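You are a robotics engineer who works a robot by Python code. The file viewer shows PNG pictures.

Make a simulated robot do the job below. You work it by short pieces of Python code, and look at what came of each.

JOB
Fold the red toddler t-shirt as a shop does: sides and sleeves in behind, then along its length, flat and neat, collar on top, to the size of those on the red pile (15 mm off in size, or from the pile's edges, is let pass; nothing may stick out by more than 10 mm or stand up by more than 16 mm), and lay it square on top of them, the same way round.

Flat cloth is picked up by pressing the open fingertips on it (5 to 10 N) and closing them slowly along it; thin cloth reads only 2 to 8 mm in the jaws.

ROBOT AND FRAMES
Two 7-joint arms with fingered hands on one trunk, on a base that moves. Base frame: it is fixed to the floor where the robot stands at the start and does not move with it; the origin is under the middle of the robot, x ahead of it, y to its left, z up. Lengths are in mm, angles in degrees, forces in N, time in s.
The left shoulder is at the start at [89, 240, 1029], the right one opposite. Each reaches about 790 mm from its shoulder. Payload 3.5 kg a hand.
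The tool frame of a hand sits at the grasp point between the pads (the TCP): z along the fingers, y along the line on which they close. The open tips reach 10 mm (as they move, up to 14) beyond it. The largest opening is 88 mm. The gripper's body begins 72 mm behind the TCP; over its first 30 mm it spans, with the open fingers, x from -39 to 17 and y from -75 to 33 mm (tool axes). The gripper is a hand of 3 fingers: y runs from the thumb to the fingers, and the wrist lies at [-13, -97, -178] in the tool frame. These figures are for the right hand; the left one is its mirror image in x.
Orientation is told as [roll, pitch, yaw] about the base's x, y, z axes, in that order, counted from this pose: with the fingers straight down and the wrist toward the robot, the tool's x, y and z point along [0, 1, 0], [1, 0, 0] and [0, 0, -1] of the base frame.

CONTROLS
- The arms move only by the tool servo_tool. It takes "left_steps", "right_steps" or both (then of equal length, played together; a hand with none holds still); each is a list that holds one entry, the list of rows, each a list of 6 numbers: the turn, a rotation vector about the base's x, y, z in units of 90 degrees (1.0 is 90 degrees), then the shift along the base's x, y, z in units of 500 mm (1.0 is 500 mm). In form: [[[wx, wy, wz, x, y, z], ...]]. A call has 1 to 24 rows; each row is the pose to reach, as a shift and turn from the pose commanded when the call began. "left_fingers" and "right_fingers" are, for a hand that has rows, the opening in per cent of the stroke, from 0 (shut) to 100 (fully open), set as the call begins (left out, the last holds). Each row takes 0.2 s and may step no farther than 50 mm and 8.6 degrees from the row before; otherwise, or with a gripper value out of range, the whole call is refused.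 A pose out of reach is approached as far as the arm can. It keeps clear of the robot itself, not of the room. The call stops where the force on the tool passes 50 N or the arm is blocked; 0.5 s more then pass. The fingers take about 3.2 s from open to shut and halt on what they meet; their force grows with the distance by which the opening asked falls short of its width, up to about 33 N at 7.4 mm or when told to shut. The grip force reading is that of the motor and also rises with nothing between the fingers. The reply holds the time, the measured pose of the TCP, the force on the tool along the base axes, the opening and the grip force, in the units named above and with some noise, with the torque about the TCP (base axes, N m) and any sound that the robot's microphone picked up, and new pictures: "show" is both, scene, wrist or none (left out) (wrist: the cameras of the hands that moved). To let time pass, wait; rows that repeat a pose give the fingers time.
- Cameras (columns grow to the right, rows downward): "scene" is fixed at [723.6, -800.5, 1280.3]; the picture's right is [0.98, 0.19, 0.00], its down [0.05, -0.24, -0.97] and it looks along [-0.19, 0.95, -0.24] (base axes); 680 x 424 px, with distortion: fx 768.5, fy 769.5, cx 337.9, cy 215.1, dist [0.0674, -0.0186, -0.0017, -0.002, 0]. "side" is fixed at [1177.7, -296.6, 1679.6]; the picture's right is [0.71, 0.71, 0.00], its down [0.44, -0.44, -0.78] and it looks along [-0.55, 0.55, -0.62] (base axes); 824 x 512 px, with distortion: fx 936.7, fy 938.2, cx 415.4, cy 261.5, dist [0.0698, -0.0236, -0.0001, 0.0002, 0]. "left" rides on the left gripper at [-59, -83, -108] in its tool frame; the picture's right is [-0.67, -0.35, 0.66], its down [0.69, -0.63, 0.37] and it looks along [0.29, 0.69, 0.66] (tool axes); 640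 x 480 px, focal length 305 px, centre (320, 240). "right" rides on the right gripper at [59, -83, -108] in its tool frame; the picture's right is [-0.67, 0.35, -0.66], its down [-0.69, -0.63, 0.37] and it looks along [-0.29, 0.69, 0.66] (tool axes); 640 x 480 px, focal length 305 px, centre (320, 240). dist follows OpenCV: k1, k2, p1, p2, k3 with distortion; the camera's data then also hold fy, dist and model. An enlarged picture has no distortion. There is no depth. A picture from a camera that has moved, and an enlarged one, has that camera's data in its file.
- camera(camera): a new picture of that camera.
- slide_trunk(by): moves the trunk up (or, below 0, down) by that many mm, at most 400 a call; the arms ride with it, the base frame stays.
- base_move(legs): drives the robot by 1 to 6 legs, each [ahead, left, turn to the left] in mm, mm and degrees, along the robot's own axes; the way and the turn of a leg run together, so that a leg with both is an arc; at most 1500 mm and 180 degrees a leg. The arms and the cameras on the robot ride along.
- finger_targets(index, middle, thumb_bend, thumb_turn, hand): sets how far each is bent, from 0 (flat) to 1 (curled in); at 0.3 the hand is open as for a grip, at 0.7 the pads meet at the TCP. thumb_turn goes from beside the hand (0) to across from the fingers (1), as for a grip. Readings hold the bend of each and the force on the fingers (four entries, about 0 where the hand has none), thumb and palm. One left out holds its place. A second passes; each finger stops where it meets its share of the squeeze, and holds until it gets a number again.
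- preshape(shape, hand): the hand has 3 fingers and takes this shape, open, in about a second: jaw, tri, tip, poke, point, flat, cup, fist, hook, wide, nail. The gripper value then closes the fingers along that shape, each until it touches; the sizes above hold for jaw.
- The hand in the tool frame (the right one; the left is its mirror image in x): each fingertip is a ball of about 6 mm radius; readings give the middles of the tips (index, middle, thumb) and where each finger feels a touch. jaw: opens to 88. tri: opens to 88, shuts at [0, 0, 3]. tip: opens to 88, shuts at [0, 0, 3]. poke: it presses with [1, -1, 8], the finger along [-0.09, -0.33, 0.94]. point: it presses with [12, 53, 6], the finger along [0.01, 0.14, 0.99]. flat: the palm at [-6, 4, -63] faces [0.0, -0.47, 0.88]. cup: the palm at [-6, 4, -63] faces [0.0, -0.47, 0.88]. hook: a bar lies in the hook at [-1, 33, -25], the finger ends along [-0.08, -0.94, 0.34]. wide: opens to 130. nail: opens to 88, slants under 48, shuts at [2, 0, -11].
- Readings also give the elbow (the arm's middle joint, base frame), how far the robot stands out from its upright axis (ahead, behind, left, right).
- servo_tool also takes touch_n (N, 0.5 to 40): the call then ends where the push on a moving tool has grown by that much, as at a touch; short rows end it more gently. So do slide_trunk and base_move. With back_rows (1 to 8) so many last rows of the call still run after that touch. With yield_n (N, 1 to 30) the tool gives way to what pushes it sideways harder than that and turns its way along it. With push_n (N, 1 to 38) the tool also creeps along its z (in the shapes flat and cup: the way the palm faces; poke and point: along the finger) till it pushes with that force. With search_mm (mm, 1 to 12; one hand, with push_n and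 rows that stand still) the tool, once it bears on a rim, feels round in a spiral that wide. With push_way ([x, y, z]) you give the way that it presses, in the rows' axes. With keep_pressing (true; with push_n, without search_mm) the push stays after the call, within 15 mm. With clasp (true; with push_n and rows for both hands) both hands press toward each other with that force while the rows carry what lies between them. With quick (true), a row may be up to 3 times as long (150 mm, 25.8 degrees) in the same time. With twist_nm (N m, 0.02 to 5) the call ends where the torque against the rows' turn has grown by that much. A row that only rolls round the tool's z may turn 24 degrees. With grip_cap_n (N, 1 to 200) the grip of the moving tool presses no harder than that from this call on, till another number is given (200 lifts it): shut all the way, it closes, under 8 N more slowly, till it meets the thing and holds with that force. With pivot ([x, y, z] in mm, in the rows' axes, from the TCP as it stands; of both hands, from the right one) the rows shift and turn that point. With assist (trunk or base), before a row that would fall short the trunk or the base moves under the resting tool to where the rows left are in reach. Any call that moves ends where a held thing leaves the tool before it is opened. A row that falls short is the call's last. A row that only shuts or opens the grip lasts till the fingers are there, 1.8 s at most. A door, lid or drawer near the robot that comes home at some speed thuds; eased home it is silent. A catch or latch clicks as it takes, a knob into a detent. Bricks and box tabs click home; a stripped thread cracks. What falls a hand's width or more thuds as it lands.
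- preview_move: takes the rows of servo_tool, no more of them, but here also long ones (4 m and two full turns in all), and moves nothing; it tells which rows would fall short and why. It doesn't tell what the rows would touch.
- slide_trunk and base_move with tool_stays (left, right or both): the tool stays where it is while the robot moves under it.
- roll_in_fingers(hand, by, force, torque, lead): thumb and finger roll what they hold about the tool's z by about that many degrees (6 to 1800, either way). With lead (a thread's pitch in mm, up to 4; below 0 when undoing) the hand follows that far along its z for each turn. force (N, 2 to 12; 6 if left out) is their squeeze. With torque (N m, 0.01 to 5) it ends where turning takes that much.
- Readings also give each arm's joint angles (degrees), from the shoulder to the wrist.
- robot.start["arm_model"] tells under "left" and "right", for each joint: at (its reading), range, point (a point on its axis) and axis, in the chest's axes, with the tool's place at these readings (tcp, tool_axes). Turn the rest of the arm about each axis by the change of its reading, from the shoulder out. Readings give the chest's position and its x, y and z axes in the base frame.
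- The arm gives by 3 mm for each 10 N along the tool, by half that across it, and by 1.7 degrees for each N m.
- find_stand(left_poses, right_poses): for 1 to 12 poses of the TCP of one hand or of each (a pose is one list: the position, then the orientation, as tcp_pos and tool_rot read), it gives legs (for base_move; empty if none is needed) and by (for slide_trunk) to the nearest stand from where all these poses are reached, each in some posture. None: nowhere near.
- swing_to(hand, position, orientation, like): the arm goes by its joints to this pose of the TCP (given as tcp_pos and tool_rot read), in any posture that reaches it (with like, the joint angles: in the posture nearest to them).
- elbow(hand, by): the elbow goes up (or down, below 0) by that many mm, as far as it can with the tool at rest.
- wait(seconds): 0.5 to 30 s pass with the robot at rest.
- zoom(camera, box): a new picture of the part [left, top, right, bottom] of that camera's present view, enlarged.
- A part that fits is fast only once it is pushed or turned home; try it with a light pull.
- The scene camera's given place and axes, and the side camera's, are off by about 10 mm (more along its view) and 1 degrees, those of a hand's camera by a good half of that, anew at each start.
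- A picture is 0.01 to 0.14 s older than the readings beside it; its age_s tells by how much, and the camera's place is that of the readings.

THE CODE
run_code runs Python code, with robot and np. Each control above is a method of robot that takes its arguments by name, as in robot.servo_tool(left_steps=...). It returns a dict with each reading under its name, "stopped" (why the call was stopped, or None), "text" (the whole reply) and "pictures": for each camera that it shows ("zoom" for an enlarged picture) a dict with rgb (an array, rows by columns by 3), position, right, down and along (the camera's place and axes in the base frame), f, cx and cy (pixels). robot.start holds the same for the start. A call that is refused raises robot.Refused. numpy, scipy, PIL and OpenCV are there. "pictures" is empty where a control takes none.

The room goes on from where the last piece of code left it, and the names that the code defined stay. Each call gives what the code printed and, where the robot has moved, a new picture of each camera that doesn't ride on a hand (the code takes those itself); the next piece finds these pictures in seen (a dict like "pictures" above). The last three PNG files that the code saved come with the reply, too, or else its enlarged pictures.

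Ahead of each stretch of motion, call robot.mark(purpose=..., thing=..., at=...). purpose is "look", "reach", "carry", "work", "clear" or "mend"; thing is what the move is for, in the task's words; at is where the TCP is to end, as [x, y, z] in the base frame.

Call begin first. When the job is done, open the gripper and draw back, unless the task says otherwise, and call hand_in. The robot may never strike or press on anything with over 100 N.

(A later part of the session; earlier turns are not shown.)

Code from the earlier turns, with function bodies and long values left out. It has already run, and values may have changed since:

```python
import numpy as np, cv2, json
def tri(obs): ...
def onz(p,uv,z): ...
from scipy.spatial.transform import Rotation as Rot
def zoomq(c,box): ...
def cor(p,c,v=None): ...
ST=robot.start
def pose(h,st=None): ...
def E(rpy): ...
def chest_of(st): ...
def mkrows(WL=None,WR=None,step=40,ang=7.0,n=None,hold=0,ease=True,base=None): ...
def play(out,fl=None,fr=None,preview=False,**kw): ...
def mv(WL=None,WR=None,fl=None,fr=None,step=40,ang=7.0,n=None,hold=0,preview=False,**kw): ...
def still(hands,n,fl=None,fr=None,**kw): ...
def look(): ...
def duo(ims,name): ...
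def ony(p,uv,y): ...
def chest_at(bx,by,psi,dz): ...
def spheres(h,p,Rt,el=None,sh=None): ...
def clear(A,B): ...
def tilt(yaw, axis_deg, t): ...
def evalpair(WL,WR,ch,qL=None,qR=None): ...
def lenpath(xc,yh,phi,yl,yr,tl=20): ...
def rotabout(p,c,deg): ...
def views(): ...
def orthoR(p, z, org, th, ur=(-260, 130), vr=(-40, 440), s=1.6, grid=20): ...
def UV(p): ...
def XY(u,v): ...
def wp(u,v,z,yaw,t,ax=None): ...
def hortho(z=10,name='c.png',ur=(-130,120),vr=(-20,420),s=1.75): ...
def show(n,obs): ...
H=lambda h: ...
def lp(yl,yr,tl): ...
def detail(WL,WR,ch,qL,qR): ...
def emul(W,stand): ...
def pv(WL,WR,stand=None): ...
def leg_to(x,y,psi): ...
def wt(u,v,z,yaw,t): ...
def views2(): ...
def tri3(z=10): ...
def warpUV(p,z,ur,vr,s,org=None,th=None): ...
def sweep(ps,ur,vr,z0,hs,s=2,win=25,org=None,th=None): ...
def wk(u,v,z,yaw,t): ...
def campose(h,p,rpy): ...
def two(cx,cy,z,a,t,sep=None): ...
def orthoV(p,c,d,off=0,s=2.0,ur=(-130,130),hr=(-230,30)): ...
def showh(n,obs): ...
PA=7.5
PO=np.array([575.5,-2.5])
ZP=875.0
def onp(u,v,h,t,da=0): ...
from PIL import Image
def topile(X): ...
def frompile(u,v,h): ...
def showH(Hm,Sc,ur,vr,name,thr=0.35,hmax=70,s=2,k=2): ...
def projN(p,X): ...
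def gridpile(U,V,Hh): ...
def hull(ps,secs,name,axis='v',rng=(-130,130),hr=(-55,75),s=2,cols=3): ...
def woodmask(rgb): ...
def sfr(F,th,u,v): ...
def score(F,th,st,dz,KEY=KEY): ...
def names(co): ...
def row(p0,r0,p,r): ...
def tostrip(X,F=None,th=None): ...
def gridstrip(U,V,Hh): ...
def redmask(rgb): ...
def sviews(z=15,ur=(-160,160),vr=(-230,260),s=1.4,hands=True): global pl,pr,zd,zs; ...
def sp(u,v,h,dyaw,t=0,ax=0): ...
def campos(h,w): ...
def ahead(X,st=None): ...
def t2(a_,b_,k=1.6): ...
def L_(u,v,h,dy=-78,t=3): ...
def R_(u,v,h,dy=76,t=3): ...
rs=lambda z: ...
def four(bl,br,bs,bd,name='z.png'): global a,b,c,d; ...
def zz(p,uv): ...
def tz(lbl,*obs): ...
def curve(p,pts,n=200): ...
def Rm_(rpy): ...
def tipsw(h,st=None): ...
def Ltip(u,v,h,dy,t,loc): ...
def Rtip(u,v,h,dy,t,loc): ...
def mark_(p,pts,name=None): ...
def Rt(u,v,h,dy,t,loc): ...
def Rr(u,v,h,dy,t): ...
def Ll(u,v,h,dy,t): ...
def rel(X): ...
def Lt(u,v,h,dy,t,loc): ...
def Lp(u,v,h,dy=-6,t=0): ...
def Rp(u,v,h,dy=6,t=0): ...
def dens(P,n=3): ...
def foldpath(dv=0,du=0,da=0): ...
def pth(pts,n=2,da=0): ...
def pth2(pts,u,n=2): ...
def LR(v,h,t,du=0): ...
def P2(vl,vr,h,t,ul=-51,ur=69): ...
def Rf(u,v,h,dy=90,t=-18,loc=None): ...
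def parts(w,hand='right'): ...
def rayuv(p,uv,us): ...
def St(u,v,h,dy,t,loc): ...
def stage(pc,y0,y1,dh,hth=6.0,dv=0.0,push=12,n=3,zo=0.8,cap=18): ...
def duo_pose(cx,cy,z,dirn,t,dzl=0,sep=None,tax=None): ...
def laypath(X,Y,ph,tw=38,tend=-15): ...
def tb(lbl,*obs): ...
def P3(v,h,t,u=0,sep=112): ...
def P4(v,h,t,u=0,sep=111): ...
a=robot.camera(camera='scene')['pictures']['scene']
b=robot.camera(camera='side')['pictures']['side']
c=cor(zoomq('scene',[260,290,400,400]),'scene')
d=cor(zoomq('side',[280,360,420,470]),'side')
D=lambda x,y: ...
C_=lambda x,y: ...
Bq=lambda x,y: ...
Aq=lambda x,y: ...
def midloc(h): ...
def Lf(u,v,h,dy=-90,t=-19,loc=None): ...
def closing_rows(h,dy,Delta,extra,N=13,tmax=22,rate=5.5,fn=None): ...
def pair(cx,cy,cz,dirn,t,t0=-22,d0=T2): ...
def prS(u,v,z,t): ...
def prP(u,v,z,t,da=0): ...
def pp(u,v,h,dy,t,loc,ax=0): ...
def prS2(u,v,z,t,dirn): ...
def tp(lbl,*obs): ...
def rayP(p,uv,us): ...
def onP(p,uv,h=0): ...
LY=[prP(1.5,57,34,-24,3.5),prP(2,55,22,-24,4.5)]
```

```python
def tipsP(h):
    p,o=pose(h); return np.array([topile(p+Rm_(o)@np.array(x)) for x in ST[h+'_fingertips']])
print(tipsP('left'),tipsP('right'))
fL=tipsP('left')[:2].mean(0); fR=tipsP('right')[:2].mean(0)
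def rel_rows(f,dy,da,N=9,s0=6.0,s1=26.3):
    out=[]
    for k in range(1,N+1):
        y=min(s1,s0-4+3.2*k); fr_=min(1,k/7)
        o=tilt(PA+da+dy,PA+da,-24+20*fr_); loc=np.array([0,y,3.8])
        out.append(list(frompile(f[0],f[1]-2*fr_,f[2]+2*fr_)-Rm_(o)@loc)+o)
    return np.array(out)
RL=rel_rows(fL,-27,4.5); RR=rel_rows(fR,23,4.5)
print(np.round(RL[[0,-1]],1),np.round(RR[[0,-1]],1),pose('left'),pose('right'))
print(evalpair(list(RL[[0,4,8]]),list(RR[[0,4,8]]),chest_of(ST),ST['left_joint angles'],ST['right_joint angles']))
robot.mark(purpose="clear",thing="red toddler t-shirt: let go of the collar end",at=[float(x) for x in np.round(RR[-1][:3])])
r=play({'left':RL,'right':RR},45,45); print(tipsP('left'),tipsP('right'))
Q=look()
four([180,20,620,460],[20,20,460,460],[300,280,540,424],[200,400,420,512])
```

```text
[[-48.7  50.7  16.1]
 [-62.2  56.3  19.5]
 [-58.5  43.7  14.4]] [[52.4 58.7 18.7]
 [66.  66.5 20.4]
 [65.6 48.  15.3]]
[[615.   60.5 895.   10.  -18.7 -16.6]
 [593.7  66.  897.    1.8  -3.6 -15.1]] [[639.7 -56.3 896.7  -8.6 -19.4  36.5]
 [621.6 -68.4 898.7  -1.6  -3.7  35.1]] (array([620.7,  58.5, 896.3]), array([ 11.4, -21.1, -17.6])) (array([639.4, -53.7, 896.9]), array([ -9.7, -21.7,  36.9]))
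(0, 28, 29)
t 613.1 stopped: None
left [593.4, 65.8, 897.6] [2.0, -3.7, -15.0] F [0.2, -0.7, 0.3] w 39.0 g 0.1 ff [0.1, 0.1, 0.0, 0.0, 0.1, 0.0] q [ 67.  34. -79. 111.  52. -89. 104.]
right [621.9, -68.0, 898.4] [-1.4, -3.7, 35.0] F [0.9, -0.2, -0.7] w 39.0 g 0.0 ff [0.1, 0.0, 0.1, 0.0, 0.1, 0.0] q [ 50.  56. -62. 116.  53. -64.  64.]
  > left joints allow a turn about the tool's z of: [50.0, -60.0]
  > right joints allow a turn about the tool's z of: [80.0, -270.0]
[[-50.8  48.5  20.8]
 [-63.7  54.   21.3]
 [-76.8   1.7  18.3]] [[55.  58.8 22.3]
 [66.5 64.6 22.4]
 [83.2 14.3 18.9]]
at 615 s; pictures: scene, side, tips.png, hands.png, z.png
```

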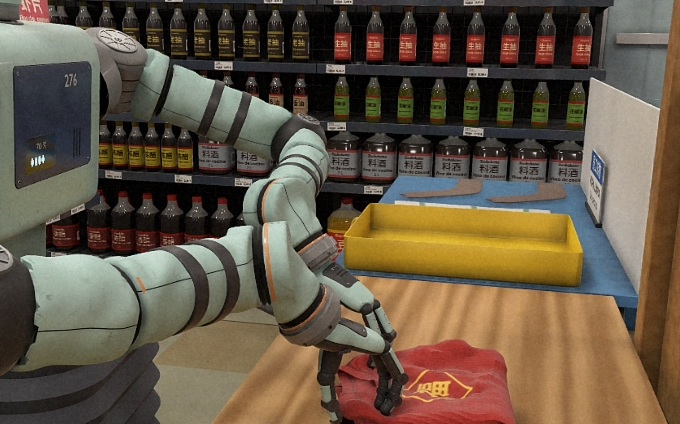

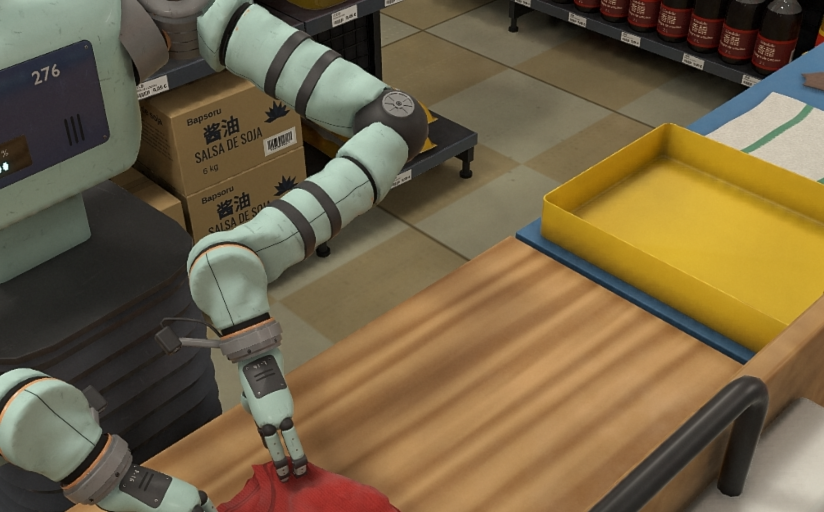

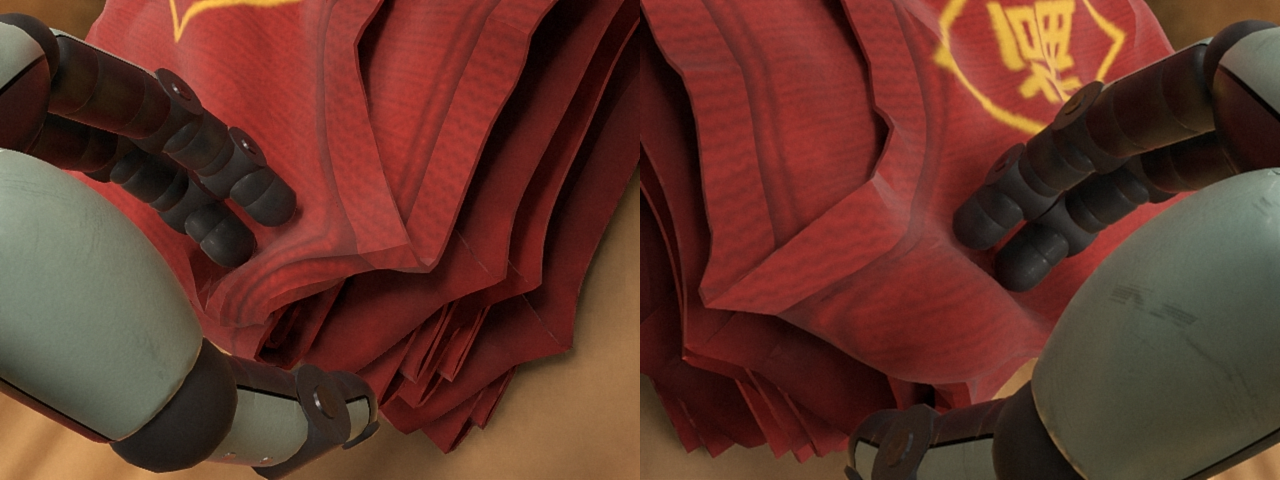

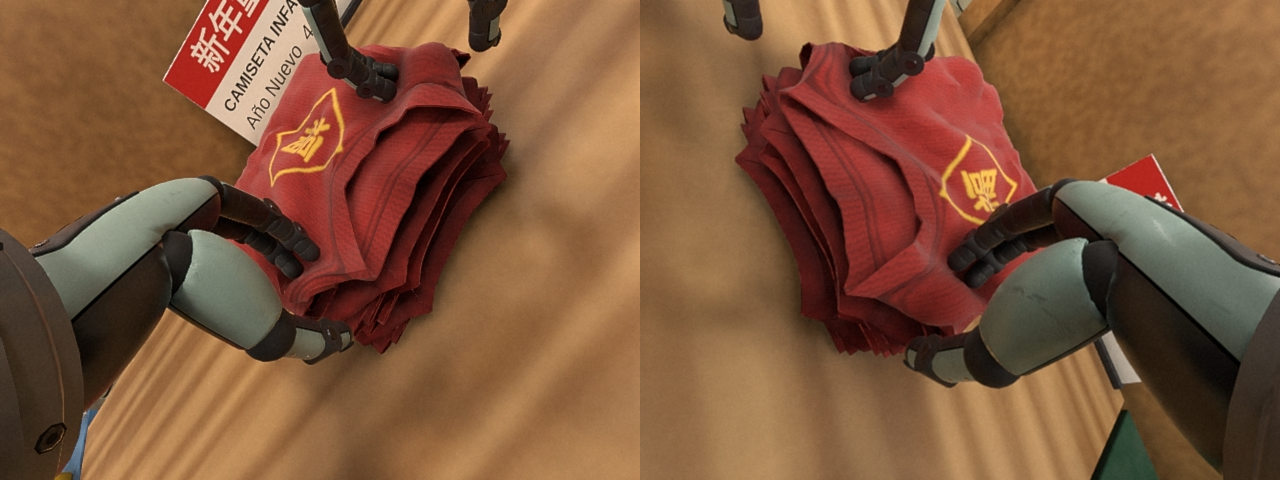

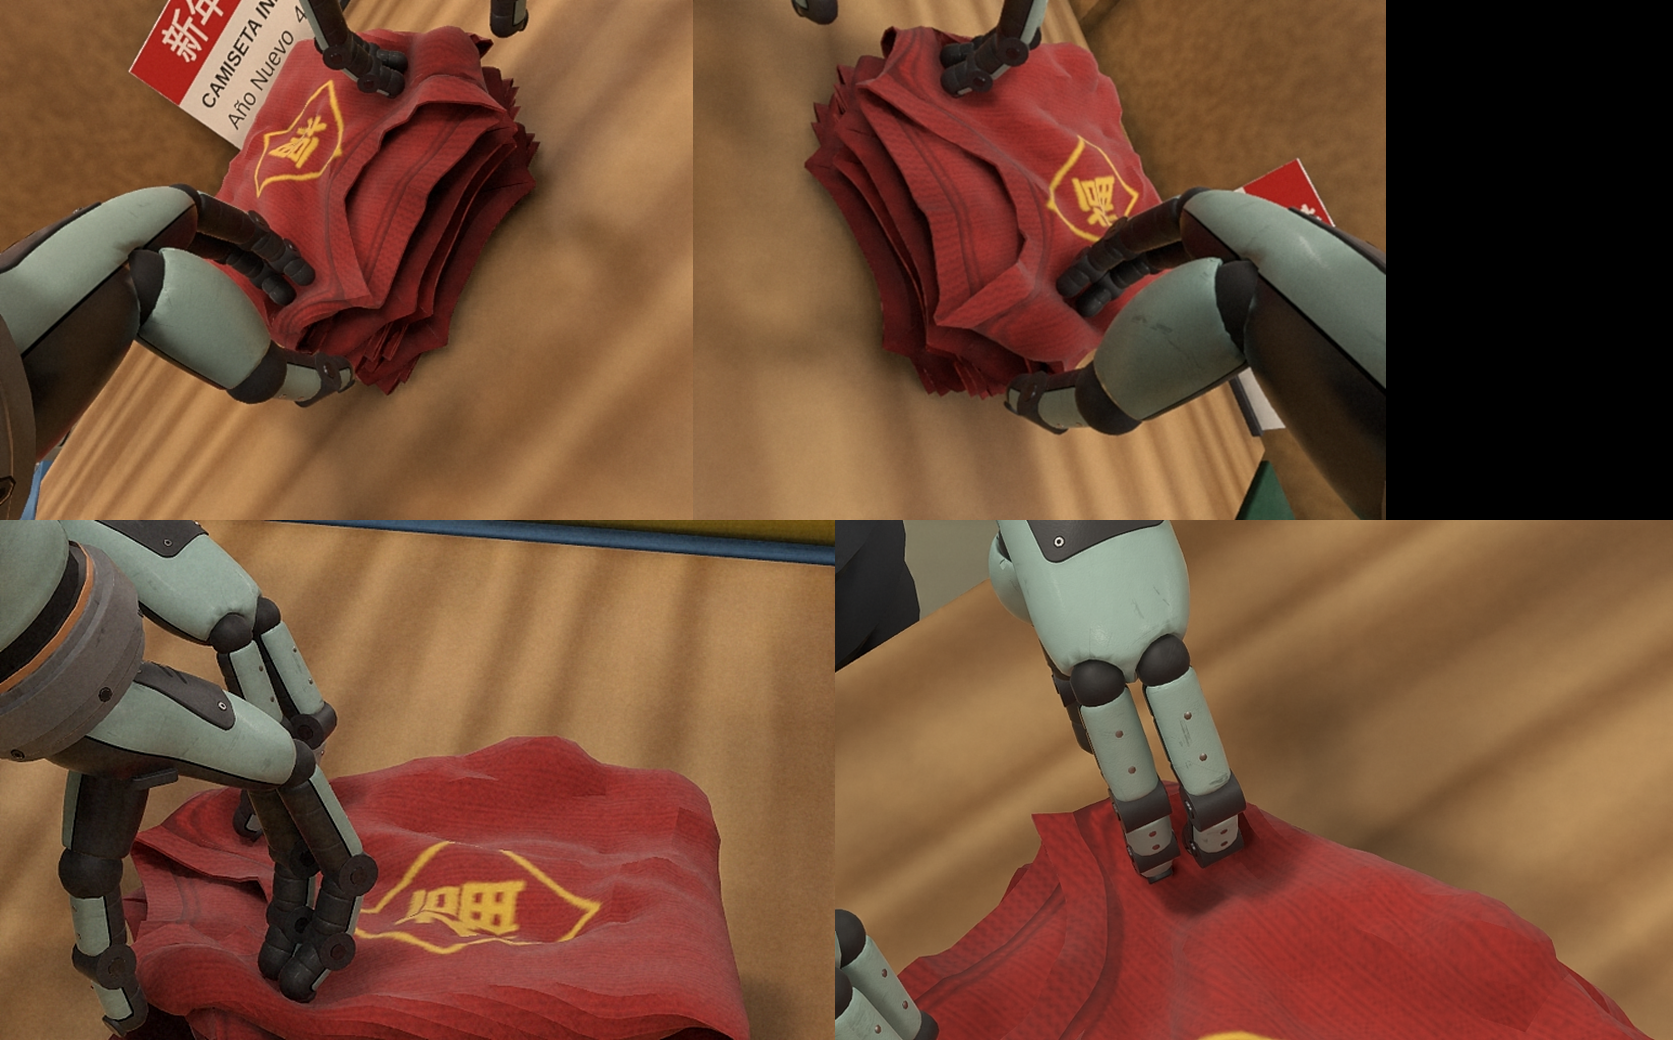

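```python
lL=midloc('left'); lR=midloc('right')
WL=[pp(-58,52,42,-23,-4,lL),pp(-72,75,72,-34,-6,lL,-20),pp(-105,135,80,-60,-10,lL,-60)]
WR=[pp(62,62,42,27,-4,lR),pp(76,82,72,36,-6,lR,20),pp(105,135,80,60,-10,lR,60)]
print(evalpair(WL,WR,chest_of(ST),ST['left_joint angles'],ST['right_joint angles']))
robot.mark(purpose="clear",thing="red toddler t-shirt: hands up and out to its sides",at=[float(x) for x in np.round(WR[-1][:3])])
r=mv(WL,WR,step=22,ang=5)
Q=look()
four([220,0,620,400],[20,0,420,400],[320,310,530,424],[200,440,420,512])
print(topile(a['position']),topile(b['position']))
```

```text
(0, 26, 49)
t 617.8 stopped: None
left [679.2, 139.0, 959.2] [0.1, -9.7, -52.4] F [-0.3, -1.6, 1.0] w 39.0 g 0.1 ff [0.1, 0.1, 0.1, 0.1, 0.1, 0.0] q [ 75.  53. -79.  95.  90. -34.  11.]
right [711.1, -112.1, 959.0] [-0.3, -10.3, 67.4] F [0.5, 0.3, 0.4] w 39.0 g 0.1 ff [0.1, 0.0, 0.0, 0.0, 0.0, 0.0] q [ 58.  60. -57.  86. 119. -51. -27.]
  > left joints allow a turn about the tool's z of: [0.0, 0.0]
  > right joints allow a turn about the tool's z of: [20.0, -220.0]
[-188.8   11.4  180.4] [183.5  20.1 176.6]
at 618 s; pictures: scene, side, tips.png, hands.png, z.png
```

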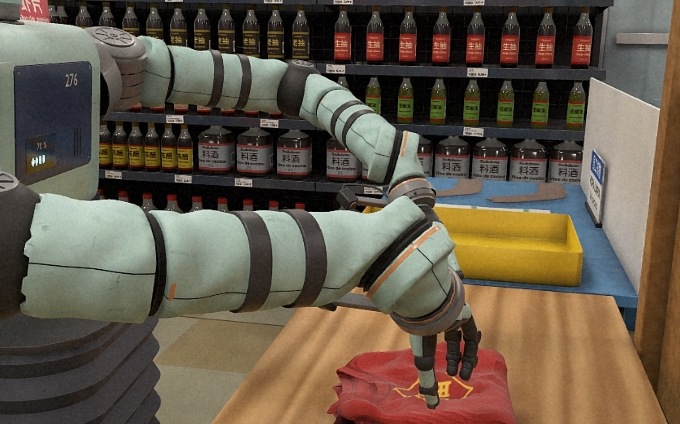

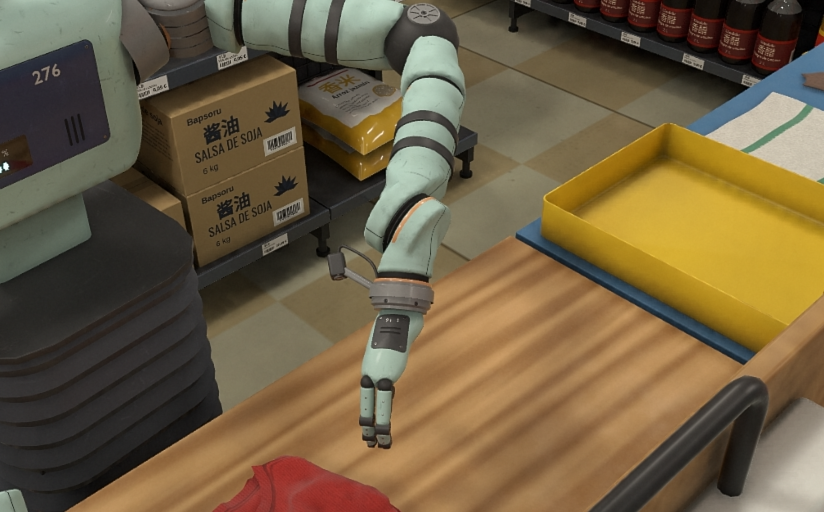

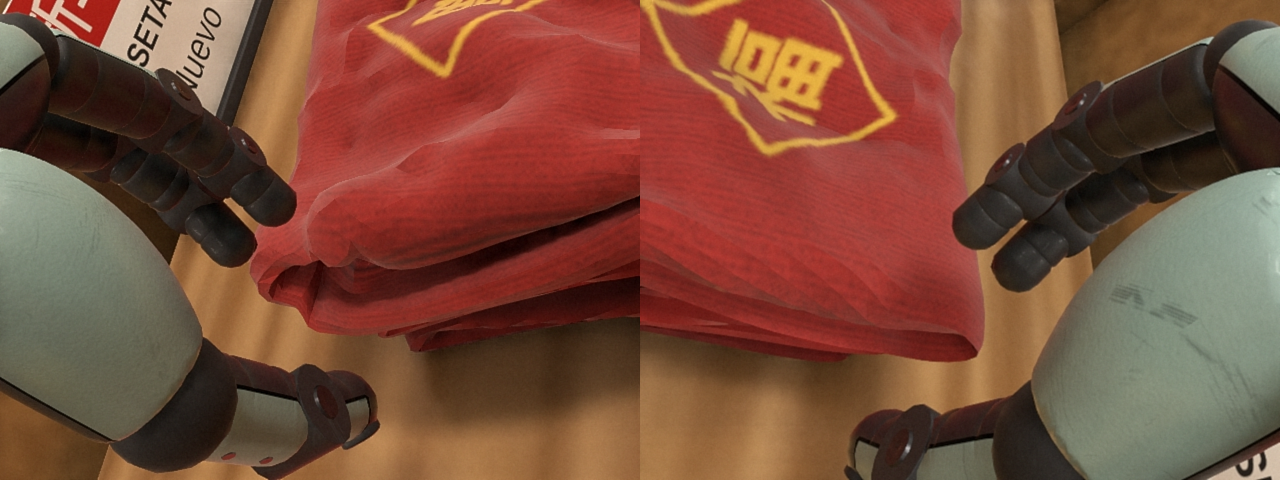

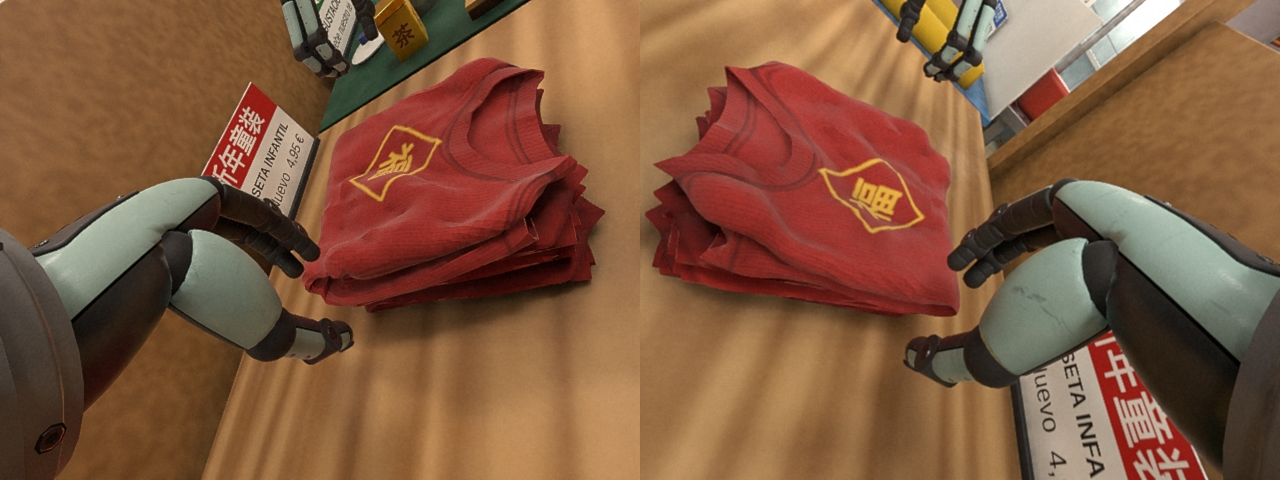

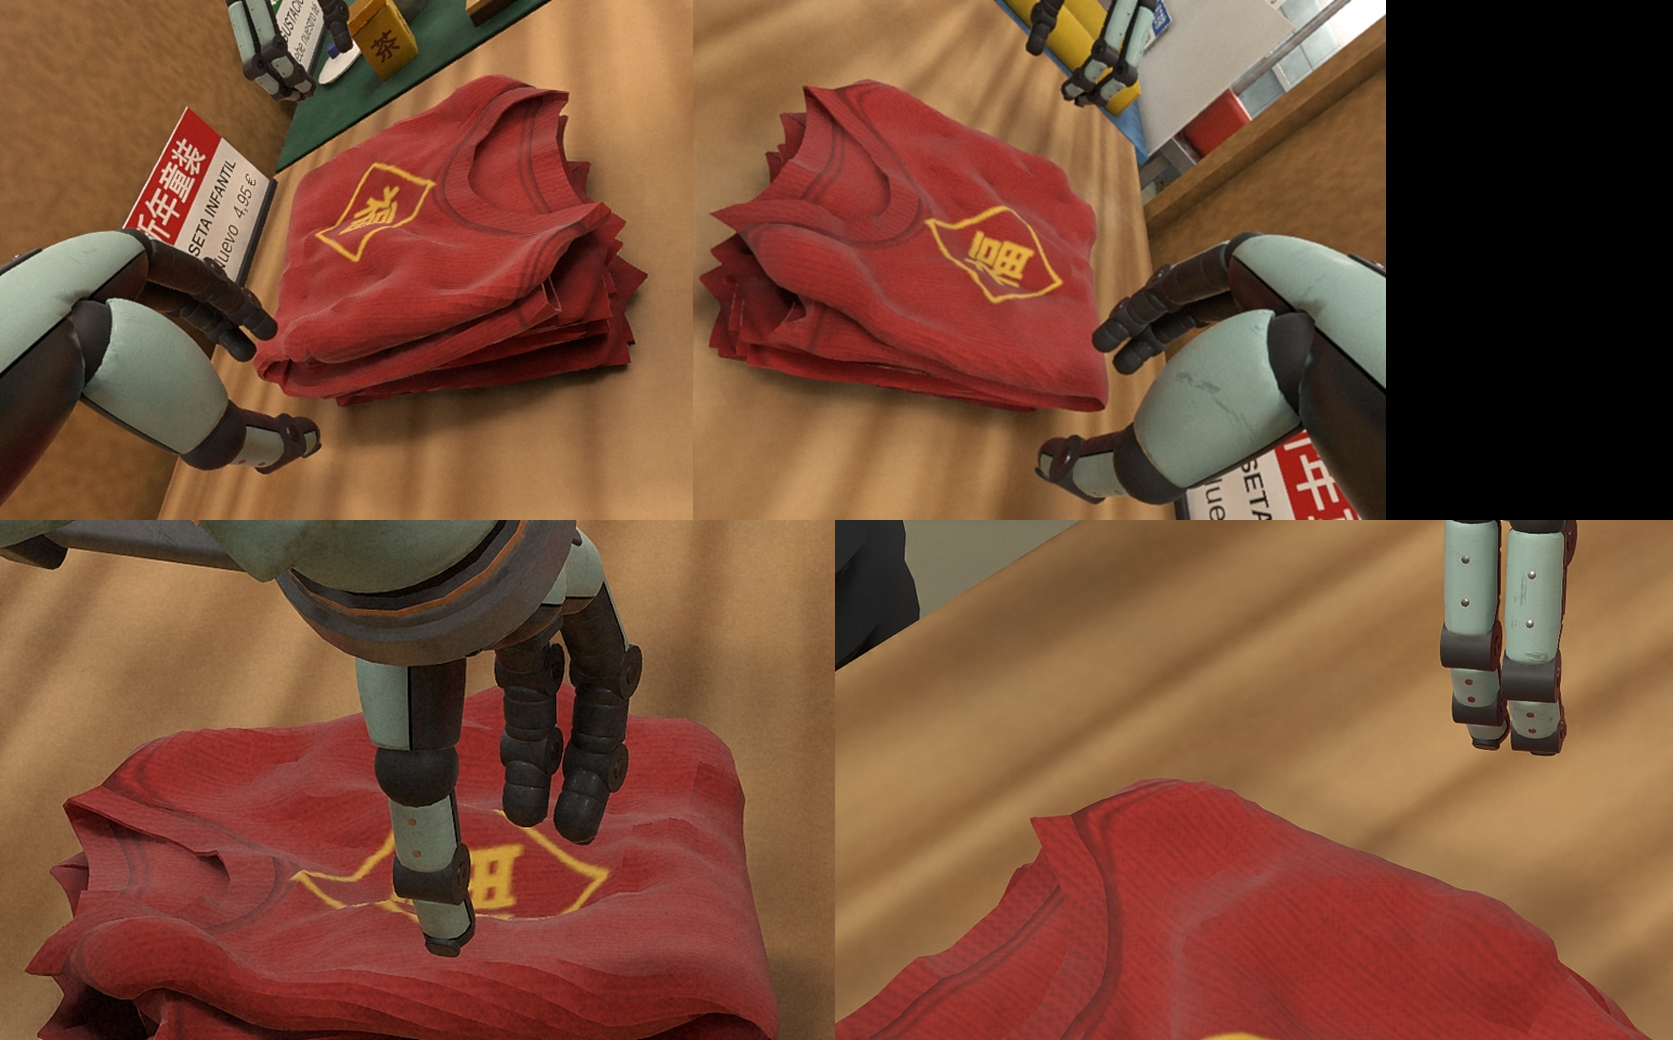

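```python
zl=cor(zoomq('left',[280,40,620,330]),'left'); zr=cor(zoomq('right',[0,40,340,330]),'right')
print(zl['rgb'].shape,zr['rgb'].shape)
def big(p,h=760):
    im=Image.fromarray(p['rgb']); s=h/im.height; return np.array(im.resize((int(im.width*s),h),Image.LANCZOS))
gam=lambda x:(255*(x/255.)**0.75).astype(np.uint8)
Image.fromarray(gam(big(zl))).save('zl.png'); Image.fromarray(gam(big(zr))).save('zr.png')
ims=[np.array(orthoR(p,ZP+z,np.array(PO[:2],float),PA,(-130,130),(-30,240),2.0)) for z in (5,25) for p in (zl,zr)]
Image.fromarray(np.vstack([np.hstack(ims[:2]),np.hstack(ims[2:])])).save('o.png')
```

```text
(480, 640, 3) (480, 640, 3)
at 618 s; pictures: zl.png, zr.png, o.png
```

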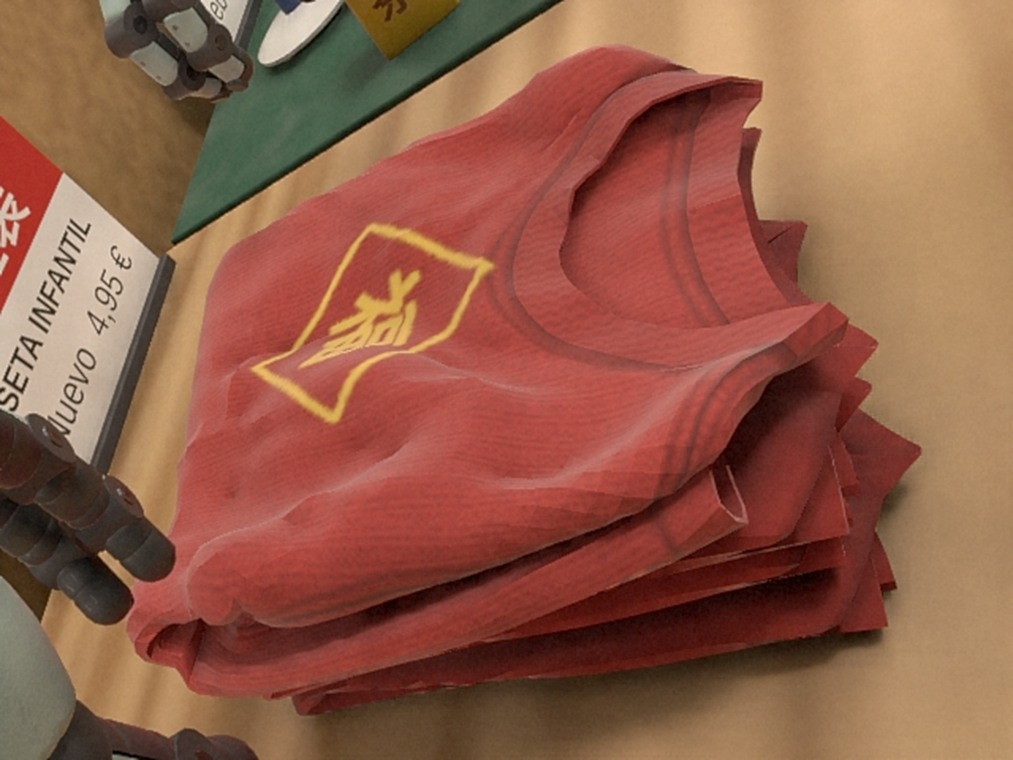

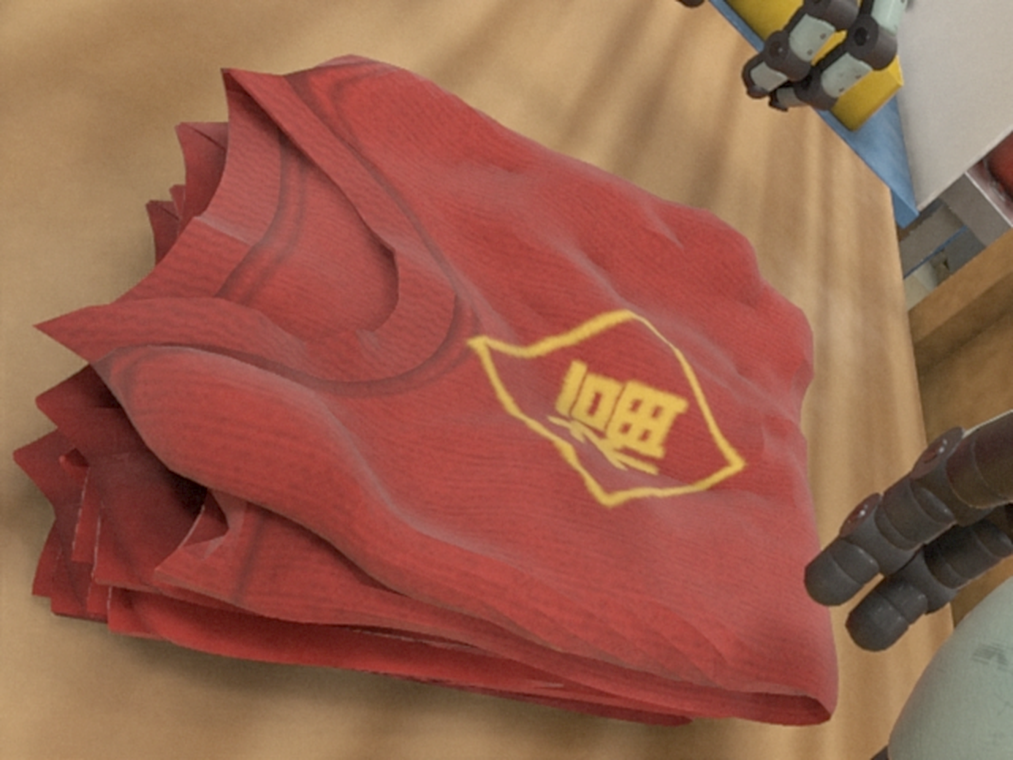

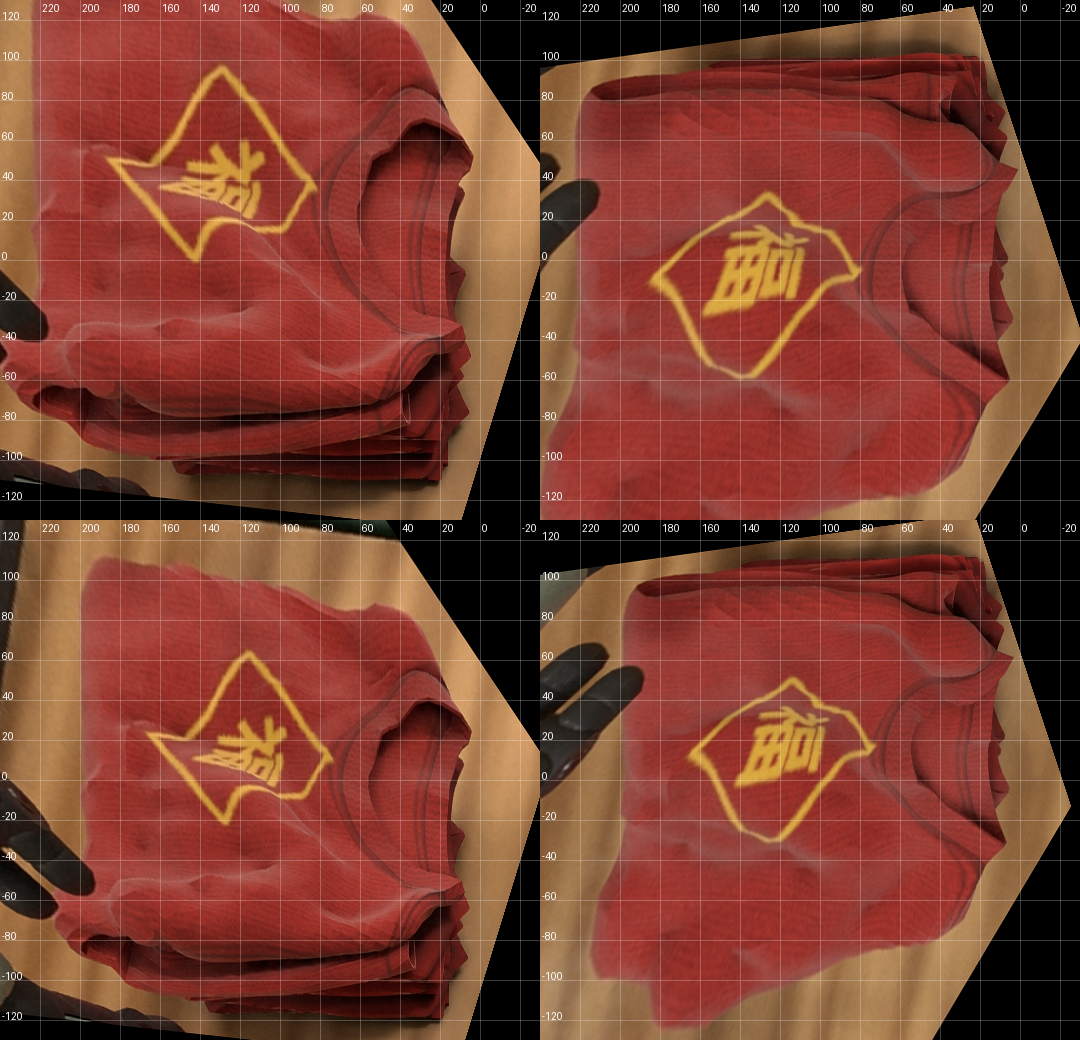

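```python
k_=480/760
def t2(lbl,*obs):
    X,e=tri([(p,(uv[0]*k_,uv[1]*k_)) if p is zl or p is zr else zz(p,uv) for p,uv in obs]); print(lbl,topile(X),e); return X
def ray2(p,uv,zs): return [tuple(int(round(x)) for x in topile(onz(p,(uv[0]*k_,uv[1]*k_),ZP+z))) for z in zs]
t2('neck L',(zl,(831,302)),(zr,(222,69)),C_(64,803),D(1031,816))
t2('neck R',(zl,(762,80)),(zr,(34,326)),C_(25,970))
t2('print top',(zl,(494,266)),(zr,(470,343)),C_(292,877))
t2('print tip',(zl,(253,369)),(zr,(744,465)),C_(607,873))
t2('print L',(zl,(333,421)),(zr,(630,313)))
t2('print R',(zl,(372,226)),(zr,(608,504)))
t2('neckline front',(zl,(562,255)),(zr,(398,305)))
t2('R shoulder hump',(zl,(615,45)),C_(130,905))
t2('L shoulder top',(zr,(350,55)),C_(205,730),D(1200,781))
t2('L hump',(zl,(200,560)),(zr,(745,238)),D(1552,940))
t2('L fold top',(zl,(135,600)),(zr,(805,315)),C_(690,718))
print('L lower edge');
for uv in [(748,520),(560,620),(400,670),(280,697),(195,690),(135,650)]: print(uv,ray2(zl,uv,[0,6,12,20]))
print('L upper edge')
for uv in [(660,500),(500,565),(350,612),(270,627)]: print(uv,ray2(zl,uv,[15,20,25,30]))
print('R lower edge')
for uv in [(153,572),(260,615),(400,632),(550,675),(700,712),(825,722)]: print(uv,ray2(zr,uv,[0,6,12]))
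print('R upper edge')
for uv in [(170,470),(300,520),(420,600),(600,668),(800,695)]: print(uv,ray2(zr,uv,[12,18,25]))
print('fold R far',ray2(zr,(837,690),[5,10,15,20]), 'fold mid',ray2(zr,(805,480),[10,15,20,25]),'fold L',ray2(zr,(812,340),[10,15,20,25,30]))
print('pile L',[ray2(zl,uv,[-3,-8])for uv in [(795,545),(485,642)]],'pile R',[ray2(zr,uv,[-3,-8])for uv in [(400,637),(560,685)]])
```

```text
neck L [-43.    6.9  15.8] [2.2, 0.7, 2.3, 0.8]
neck R [48.5  1.7  7.6] [1.8, 0.7, 1.9]
print top [14.1 73.9 21.2] [1.0, 0.7, 1.6]
print tip [ 17.6 161.   28.4] [1.0, 1.3, 2.2]
print L [-27.1 122.   28.5] [2.9, 2.9]
print R [ 55.3 111.6  29.7] [0.2, 0.2]
neckline front [ 8.6 57.2 17.8] [0.1, 0.1]
R shoulder hump [61.5 28.9 33.7] [0.4, 0.4]
L shoulder top [-79.4  37.9  20.8] [9.5, 9.1, 0.6]
L hump [-79.  159.5  45.8] [5.5, 2.7, 6.3]
L fold top [-72.3 194.8  37.1] [0.2, 1.2, 1.2]
L lower edge
(748, 520) [(-78, 36, 0), (-82, 35, 6), (-86, 34, 12), (-91, 33, 20)]
(560, 620) [(-92, 78, 0), (-95, 75, 6), (-99, 73, 12), (-103, 70, 20)]
(400, 670) [(-97, 121, 0), (-100, 118, 6), (-103, 114, 12), (-107, 109, 20)]
(280, 697) [(-98, 163, 0), (-100, 158, 6), (-104, 153, 12), (-108, 146, 20)]
(195, 690) [(-89, 200, 0), (-92, 194, 6), (-95, 188, 12), (-100, 179, 20)]
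(135, 650) [(-66, 237, 0), (-70, 229, 6), (-74, 222, 12), (-80, 212, 20)]
L upper edge
(660, 500) [(-77, 48, 15), (-81, 47, 20), (-84, 46, 25), (-87, 44, 30)]
(500, 565) [(-82, 84, 15), (-86, 82, 20), (-89, 80, 25), (-92, 78, 30)]
(350, 612) [(-84, 127, 15), (-87, 124, 20), (-90, 120, 25), (-94, 117, 30)]
(270, 627) [(-82, 156, 15), (-85, 152, 20), (-88, 147, 25), (-92, 143, 30)]
R lower edge
(153, 572) [(88, 33, 0), (91, 32, 6), (94, 32, 12)]
(260, 615) [(92, 51, 0), (95, 50, 6), (98, 49, 12)]
(400, 632) [(88, 78, 0), (92, 76, 6), (95, 74, 12)]
(550, 675) [(90, 115, 0), (94, 112, 6), (97, 109, 12)]
(700, 712) [(91, 163, 0), (95, 158, 6), (98, 154, 12)]
(825, 722) [(85, 217, 0), (88, 211, 6), (92, 204, 12)]
R upper edge
(170, 470) [(73, 28, 12), (77, 28, 18), (81, 28, 25)]
(300, 520) [(75, 51, 12), (79, 50, 18), (84, 48, 25)]
(420, 600) [(86, 77, 12), (90, 75, 18), (94, 72, 25)]
(600, 668) [(92, 122, 12), (95, 118, 18), (99, 114, 25)]
(800, 695) [(84, 194, 12), (88, 188, 18), (92, 180, 25)]
fold R far [(74, 220, 5), (78, 214, 10), (81, 209, 15), (84, 203, 20)] fold mid [(-12, 213, 10), (-6, 208, 15), (-1, 202, 20), (5, 196, 25)] fold L [(-108, 233, 10), (-99, 227, 15), (-90, 220, 20), (-82, 214, 25), (-73, 208, 30)]
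pile L [[(-85, 30, -3), (-82, 30, -8)], [(-92, 98, -3), (-90, 100, -8)]] pile R [[(88, 79, -3), (85, 81, -8)], [(91, 120, -3), (88, 123, -8)]]
at 618 s; pictures: none, as the robot has not moved
```

```python
def sideP(s,u,v,z,roll=12,dy=0,pitch=0):
    """s=-1 left hand, +1 right; TCP-level midpoint of the tips at pile (u,v), ball centres at z; wrist leaning outward by roll"""
    Rr=Rot.from_rotvec(np.array([-np.sin(np.radians(PA)),np.cos(np.radians(PA)),0])*np.radians(pitch))*E(tilt(PA+dy,PA+90*s,-roll))
    o=list(Rr.as_euler('xyz',degrees=True)); return list(frompile(u,v,z)-Rr.apply([0,0,3.0]))+o
def ptsP(w,locs): return np.array([topile(np.array(w[:3])+Rm_(w[3:])@np.array(x,float)) for x in locs])
TL=[[-5,32.3,2.4],[9,32.8,4],[0,-32.9,3],[-59,-83,-108],[13,-97,-178]]
TR=[[5,45,2.4],[-9,45.5,3],[0,-45.5,2],[59,-83,-108],[-13,-97,-178]]
WL=[sideP(-1,-126,136,52,12,4),sideP(-1,-113,136,4,12,4),sideP(-1,-92,136,13,12,4)]
WR=[sideP(1,126,120,52,12,-3),sideP(1,108,120,4,12,-3),sideP(1,94,120,10,12,-3)]
for w in WL: print(ptsP(w,TL).tolist())
for w in WR: print(ptsP(w,TR).tolist())
detail(WL,WR,chest_of(ST),ST['left_joint angles'],ST['right_joint angles']); pv(WL,WR)
```

```text
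[[-122.2, 168.6, 47.3], [-135.6, 168.1, 42.8], [-122.5, 103.2, 46.6], [-84.6, 57.3, 168.1], [-168.5, 38.3, 221.9]]
[[-109.2, 168.6, -0.7], [-122.6, 168.1, -5.2], [-109.5, 103.2, -1.4], [-71.6, 57.3, 120.1], [-155.5, 38.3, 173.9]]
[[-88.2, 168.6, 8.3], [-101.6, 168.1, 3.8], [-88.5, 103.2, 7.6], [-50.6, 57.3, 129.1], [-134.5, 38.3, 182.9]]
[[122.3, 165.2, 47.3], [135.9, 165.0, 43.8], [122.6, 74.6, 47.6], [86.0, 40.2, 167.9], [170.1, 22.5, 221.5]]
[[104.3, 165.2, -0.7], [117.9, 165.0, -4.2], [104.6, 74.6, -0.4], [68.0, 40.2, 119.9], [152.1, 22.5, 173.5]]
[[90.3, 165.2, 5.3], [103.9, 165.0, 1.8], [90.6, 74.6, 5.6], [54.0, 40.2, 125.9], [138.1, 22.5, 179.5]]
[694. 140. 924.] [ 69.  41. -72.  95.  61. -77. 110.] 0 49 [326. 355. -49.] | [ 62.  58. -68.  99.  64. -60.  85.] 0 45 | 114
[696. 127. 876.] [ 65.  36. -74.  89.  54. -73. 110.] 0 55 [326. 336. -76.] | [ 58.  52. -69.  94.  57. -57.  87.] 0 50 | 83
[698. 106. 885.] [ 67.  33. -74.  87.  55. -75. 111.] 0 56 [332. 320. -74.] | [ 59.  51. -69.  95.  57. -60.  89.] 0 49 | 48
['every row is in reach']
at 618 s; pictures: scene, side
```

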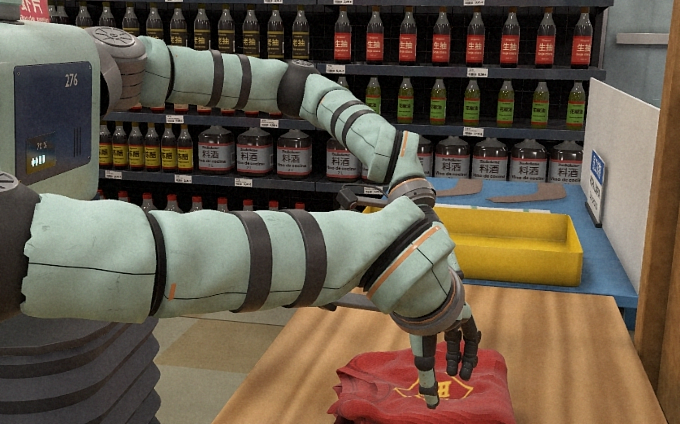

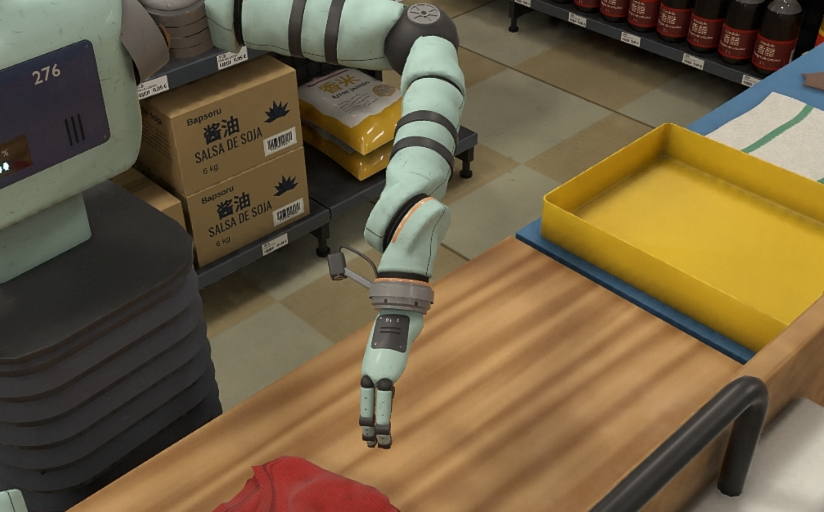

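```python
def sideP(s,u,v,z,roll=12,dy=0,pitch=0):
    Rr=Rot.from_rotvec(np.array([-np.sin(np.radians(PA)),np.cos(np.radians(PA)),0])*np.radians(pitch))*E(tilt(PA+dy,PA+90*s,-roll))
    o=list(Rr.as_euler('xyz',degrees=True)); return list(frompile(u,v,z)-Rm_(o)@np.array([0,0,2.8]))+o
WL=[sideP(-1,-132,136,46,12,4)]; WR=[sideP(1,131,120,46,12,-3)]
robot.mark(purpose="reach",thing="red toddler t-shirt: its two side edges, to square them",at=[float(x) for x in np.round(sideP(1,108,120,4,12,-3)[:3])])
r=mv(WL,WR,fl=61,fr=90,step=14,ang=5.5); print(tipsP('left'),tipsP('right'))
Q=look()
zl=cor(Q['left'],'left'); zr=cor(Q['right'],'right'); print(topile(zl['position']),topile(zr['position']))
zl=cor(zoomq('left',[260,60,640,400]),'left'); zr=cor(zoomq('right',[0,60,380,400]),'right')
Image.fromarray(gam(big(zl))).save('zl.png'); Image.fromarray(gam(big(zr))).save('zr.png')
ims=[gam(np.array(orthoR(p,ZP+z,np.array(PO[:2],float),PA,(-130,130),(-10,240),2.2,10))) for z in (5,25) for p in (zl,zr)]
Image.fromarray(np.vstack([np.hstack(ims[:2]),np.hstack(ims[2:])])).save('o.png')
```

```text
t 621.2 stopped: None
left [692.3, 146.1, 924.4] [-12.0, 1.0, 11.5] F [-0.7, -0.7, 0.7] w 52.2 g 0.1 ff [0.0, 0.1, 0.0, 0.0, 0.0, 0.0] q [ 71.  43. -74.  97.  62. -76. 112.]
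right [711.5, -117.8, 924.1] [11.9, 0.8, 4.5] F [-0.2, -0.6, 0.3] w 79.4 g 0.0 ff [0.0, 0.1, 0.1, 0.1, 0.0, 0.0] q [ 62.  60. -68. 100.  65. -60.  85.]
  > left joints allow a turn about the tool's z of: [40.0, -60.0]
  > right joints allow a turn about the tool's z of: [80.0, -20.0]
[[-129.3  167.2   47.1]
 [-142.9  166.6   44.2]
 [-129.7  101.9   48.4]] [[129.  165.5  46.5]
 [142.5 164.1  42.7]
 [128.9  73.8  47.6]]
[-87.7  49.4 174.9] [ 94.5  41.3 169. ]
at 621 s; pictures: scene, side, zl.png, zr.png, o.png
```

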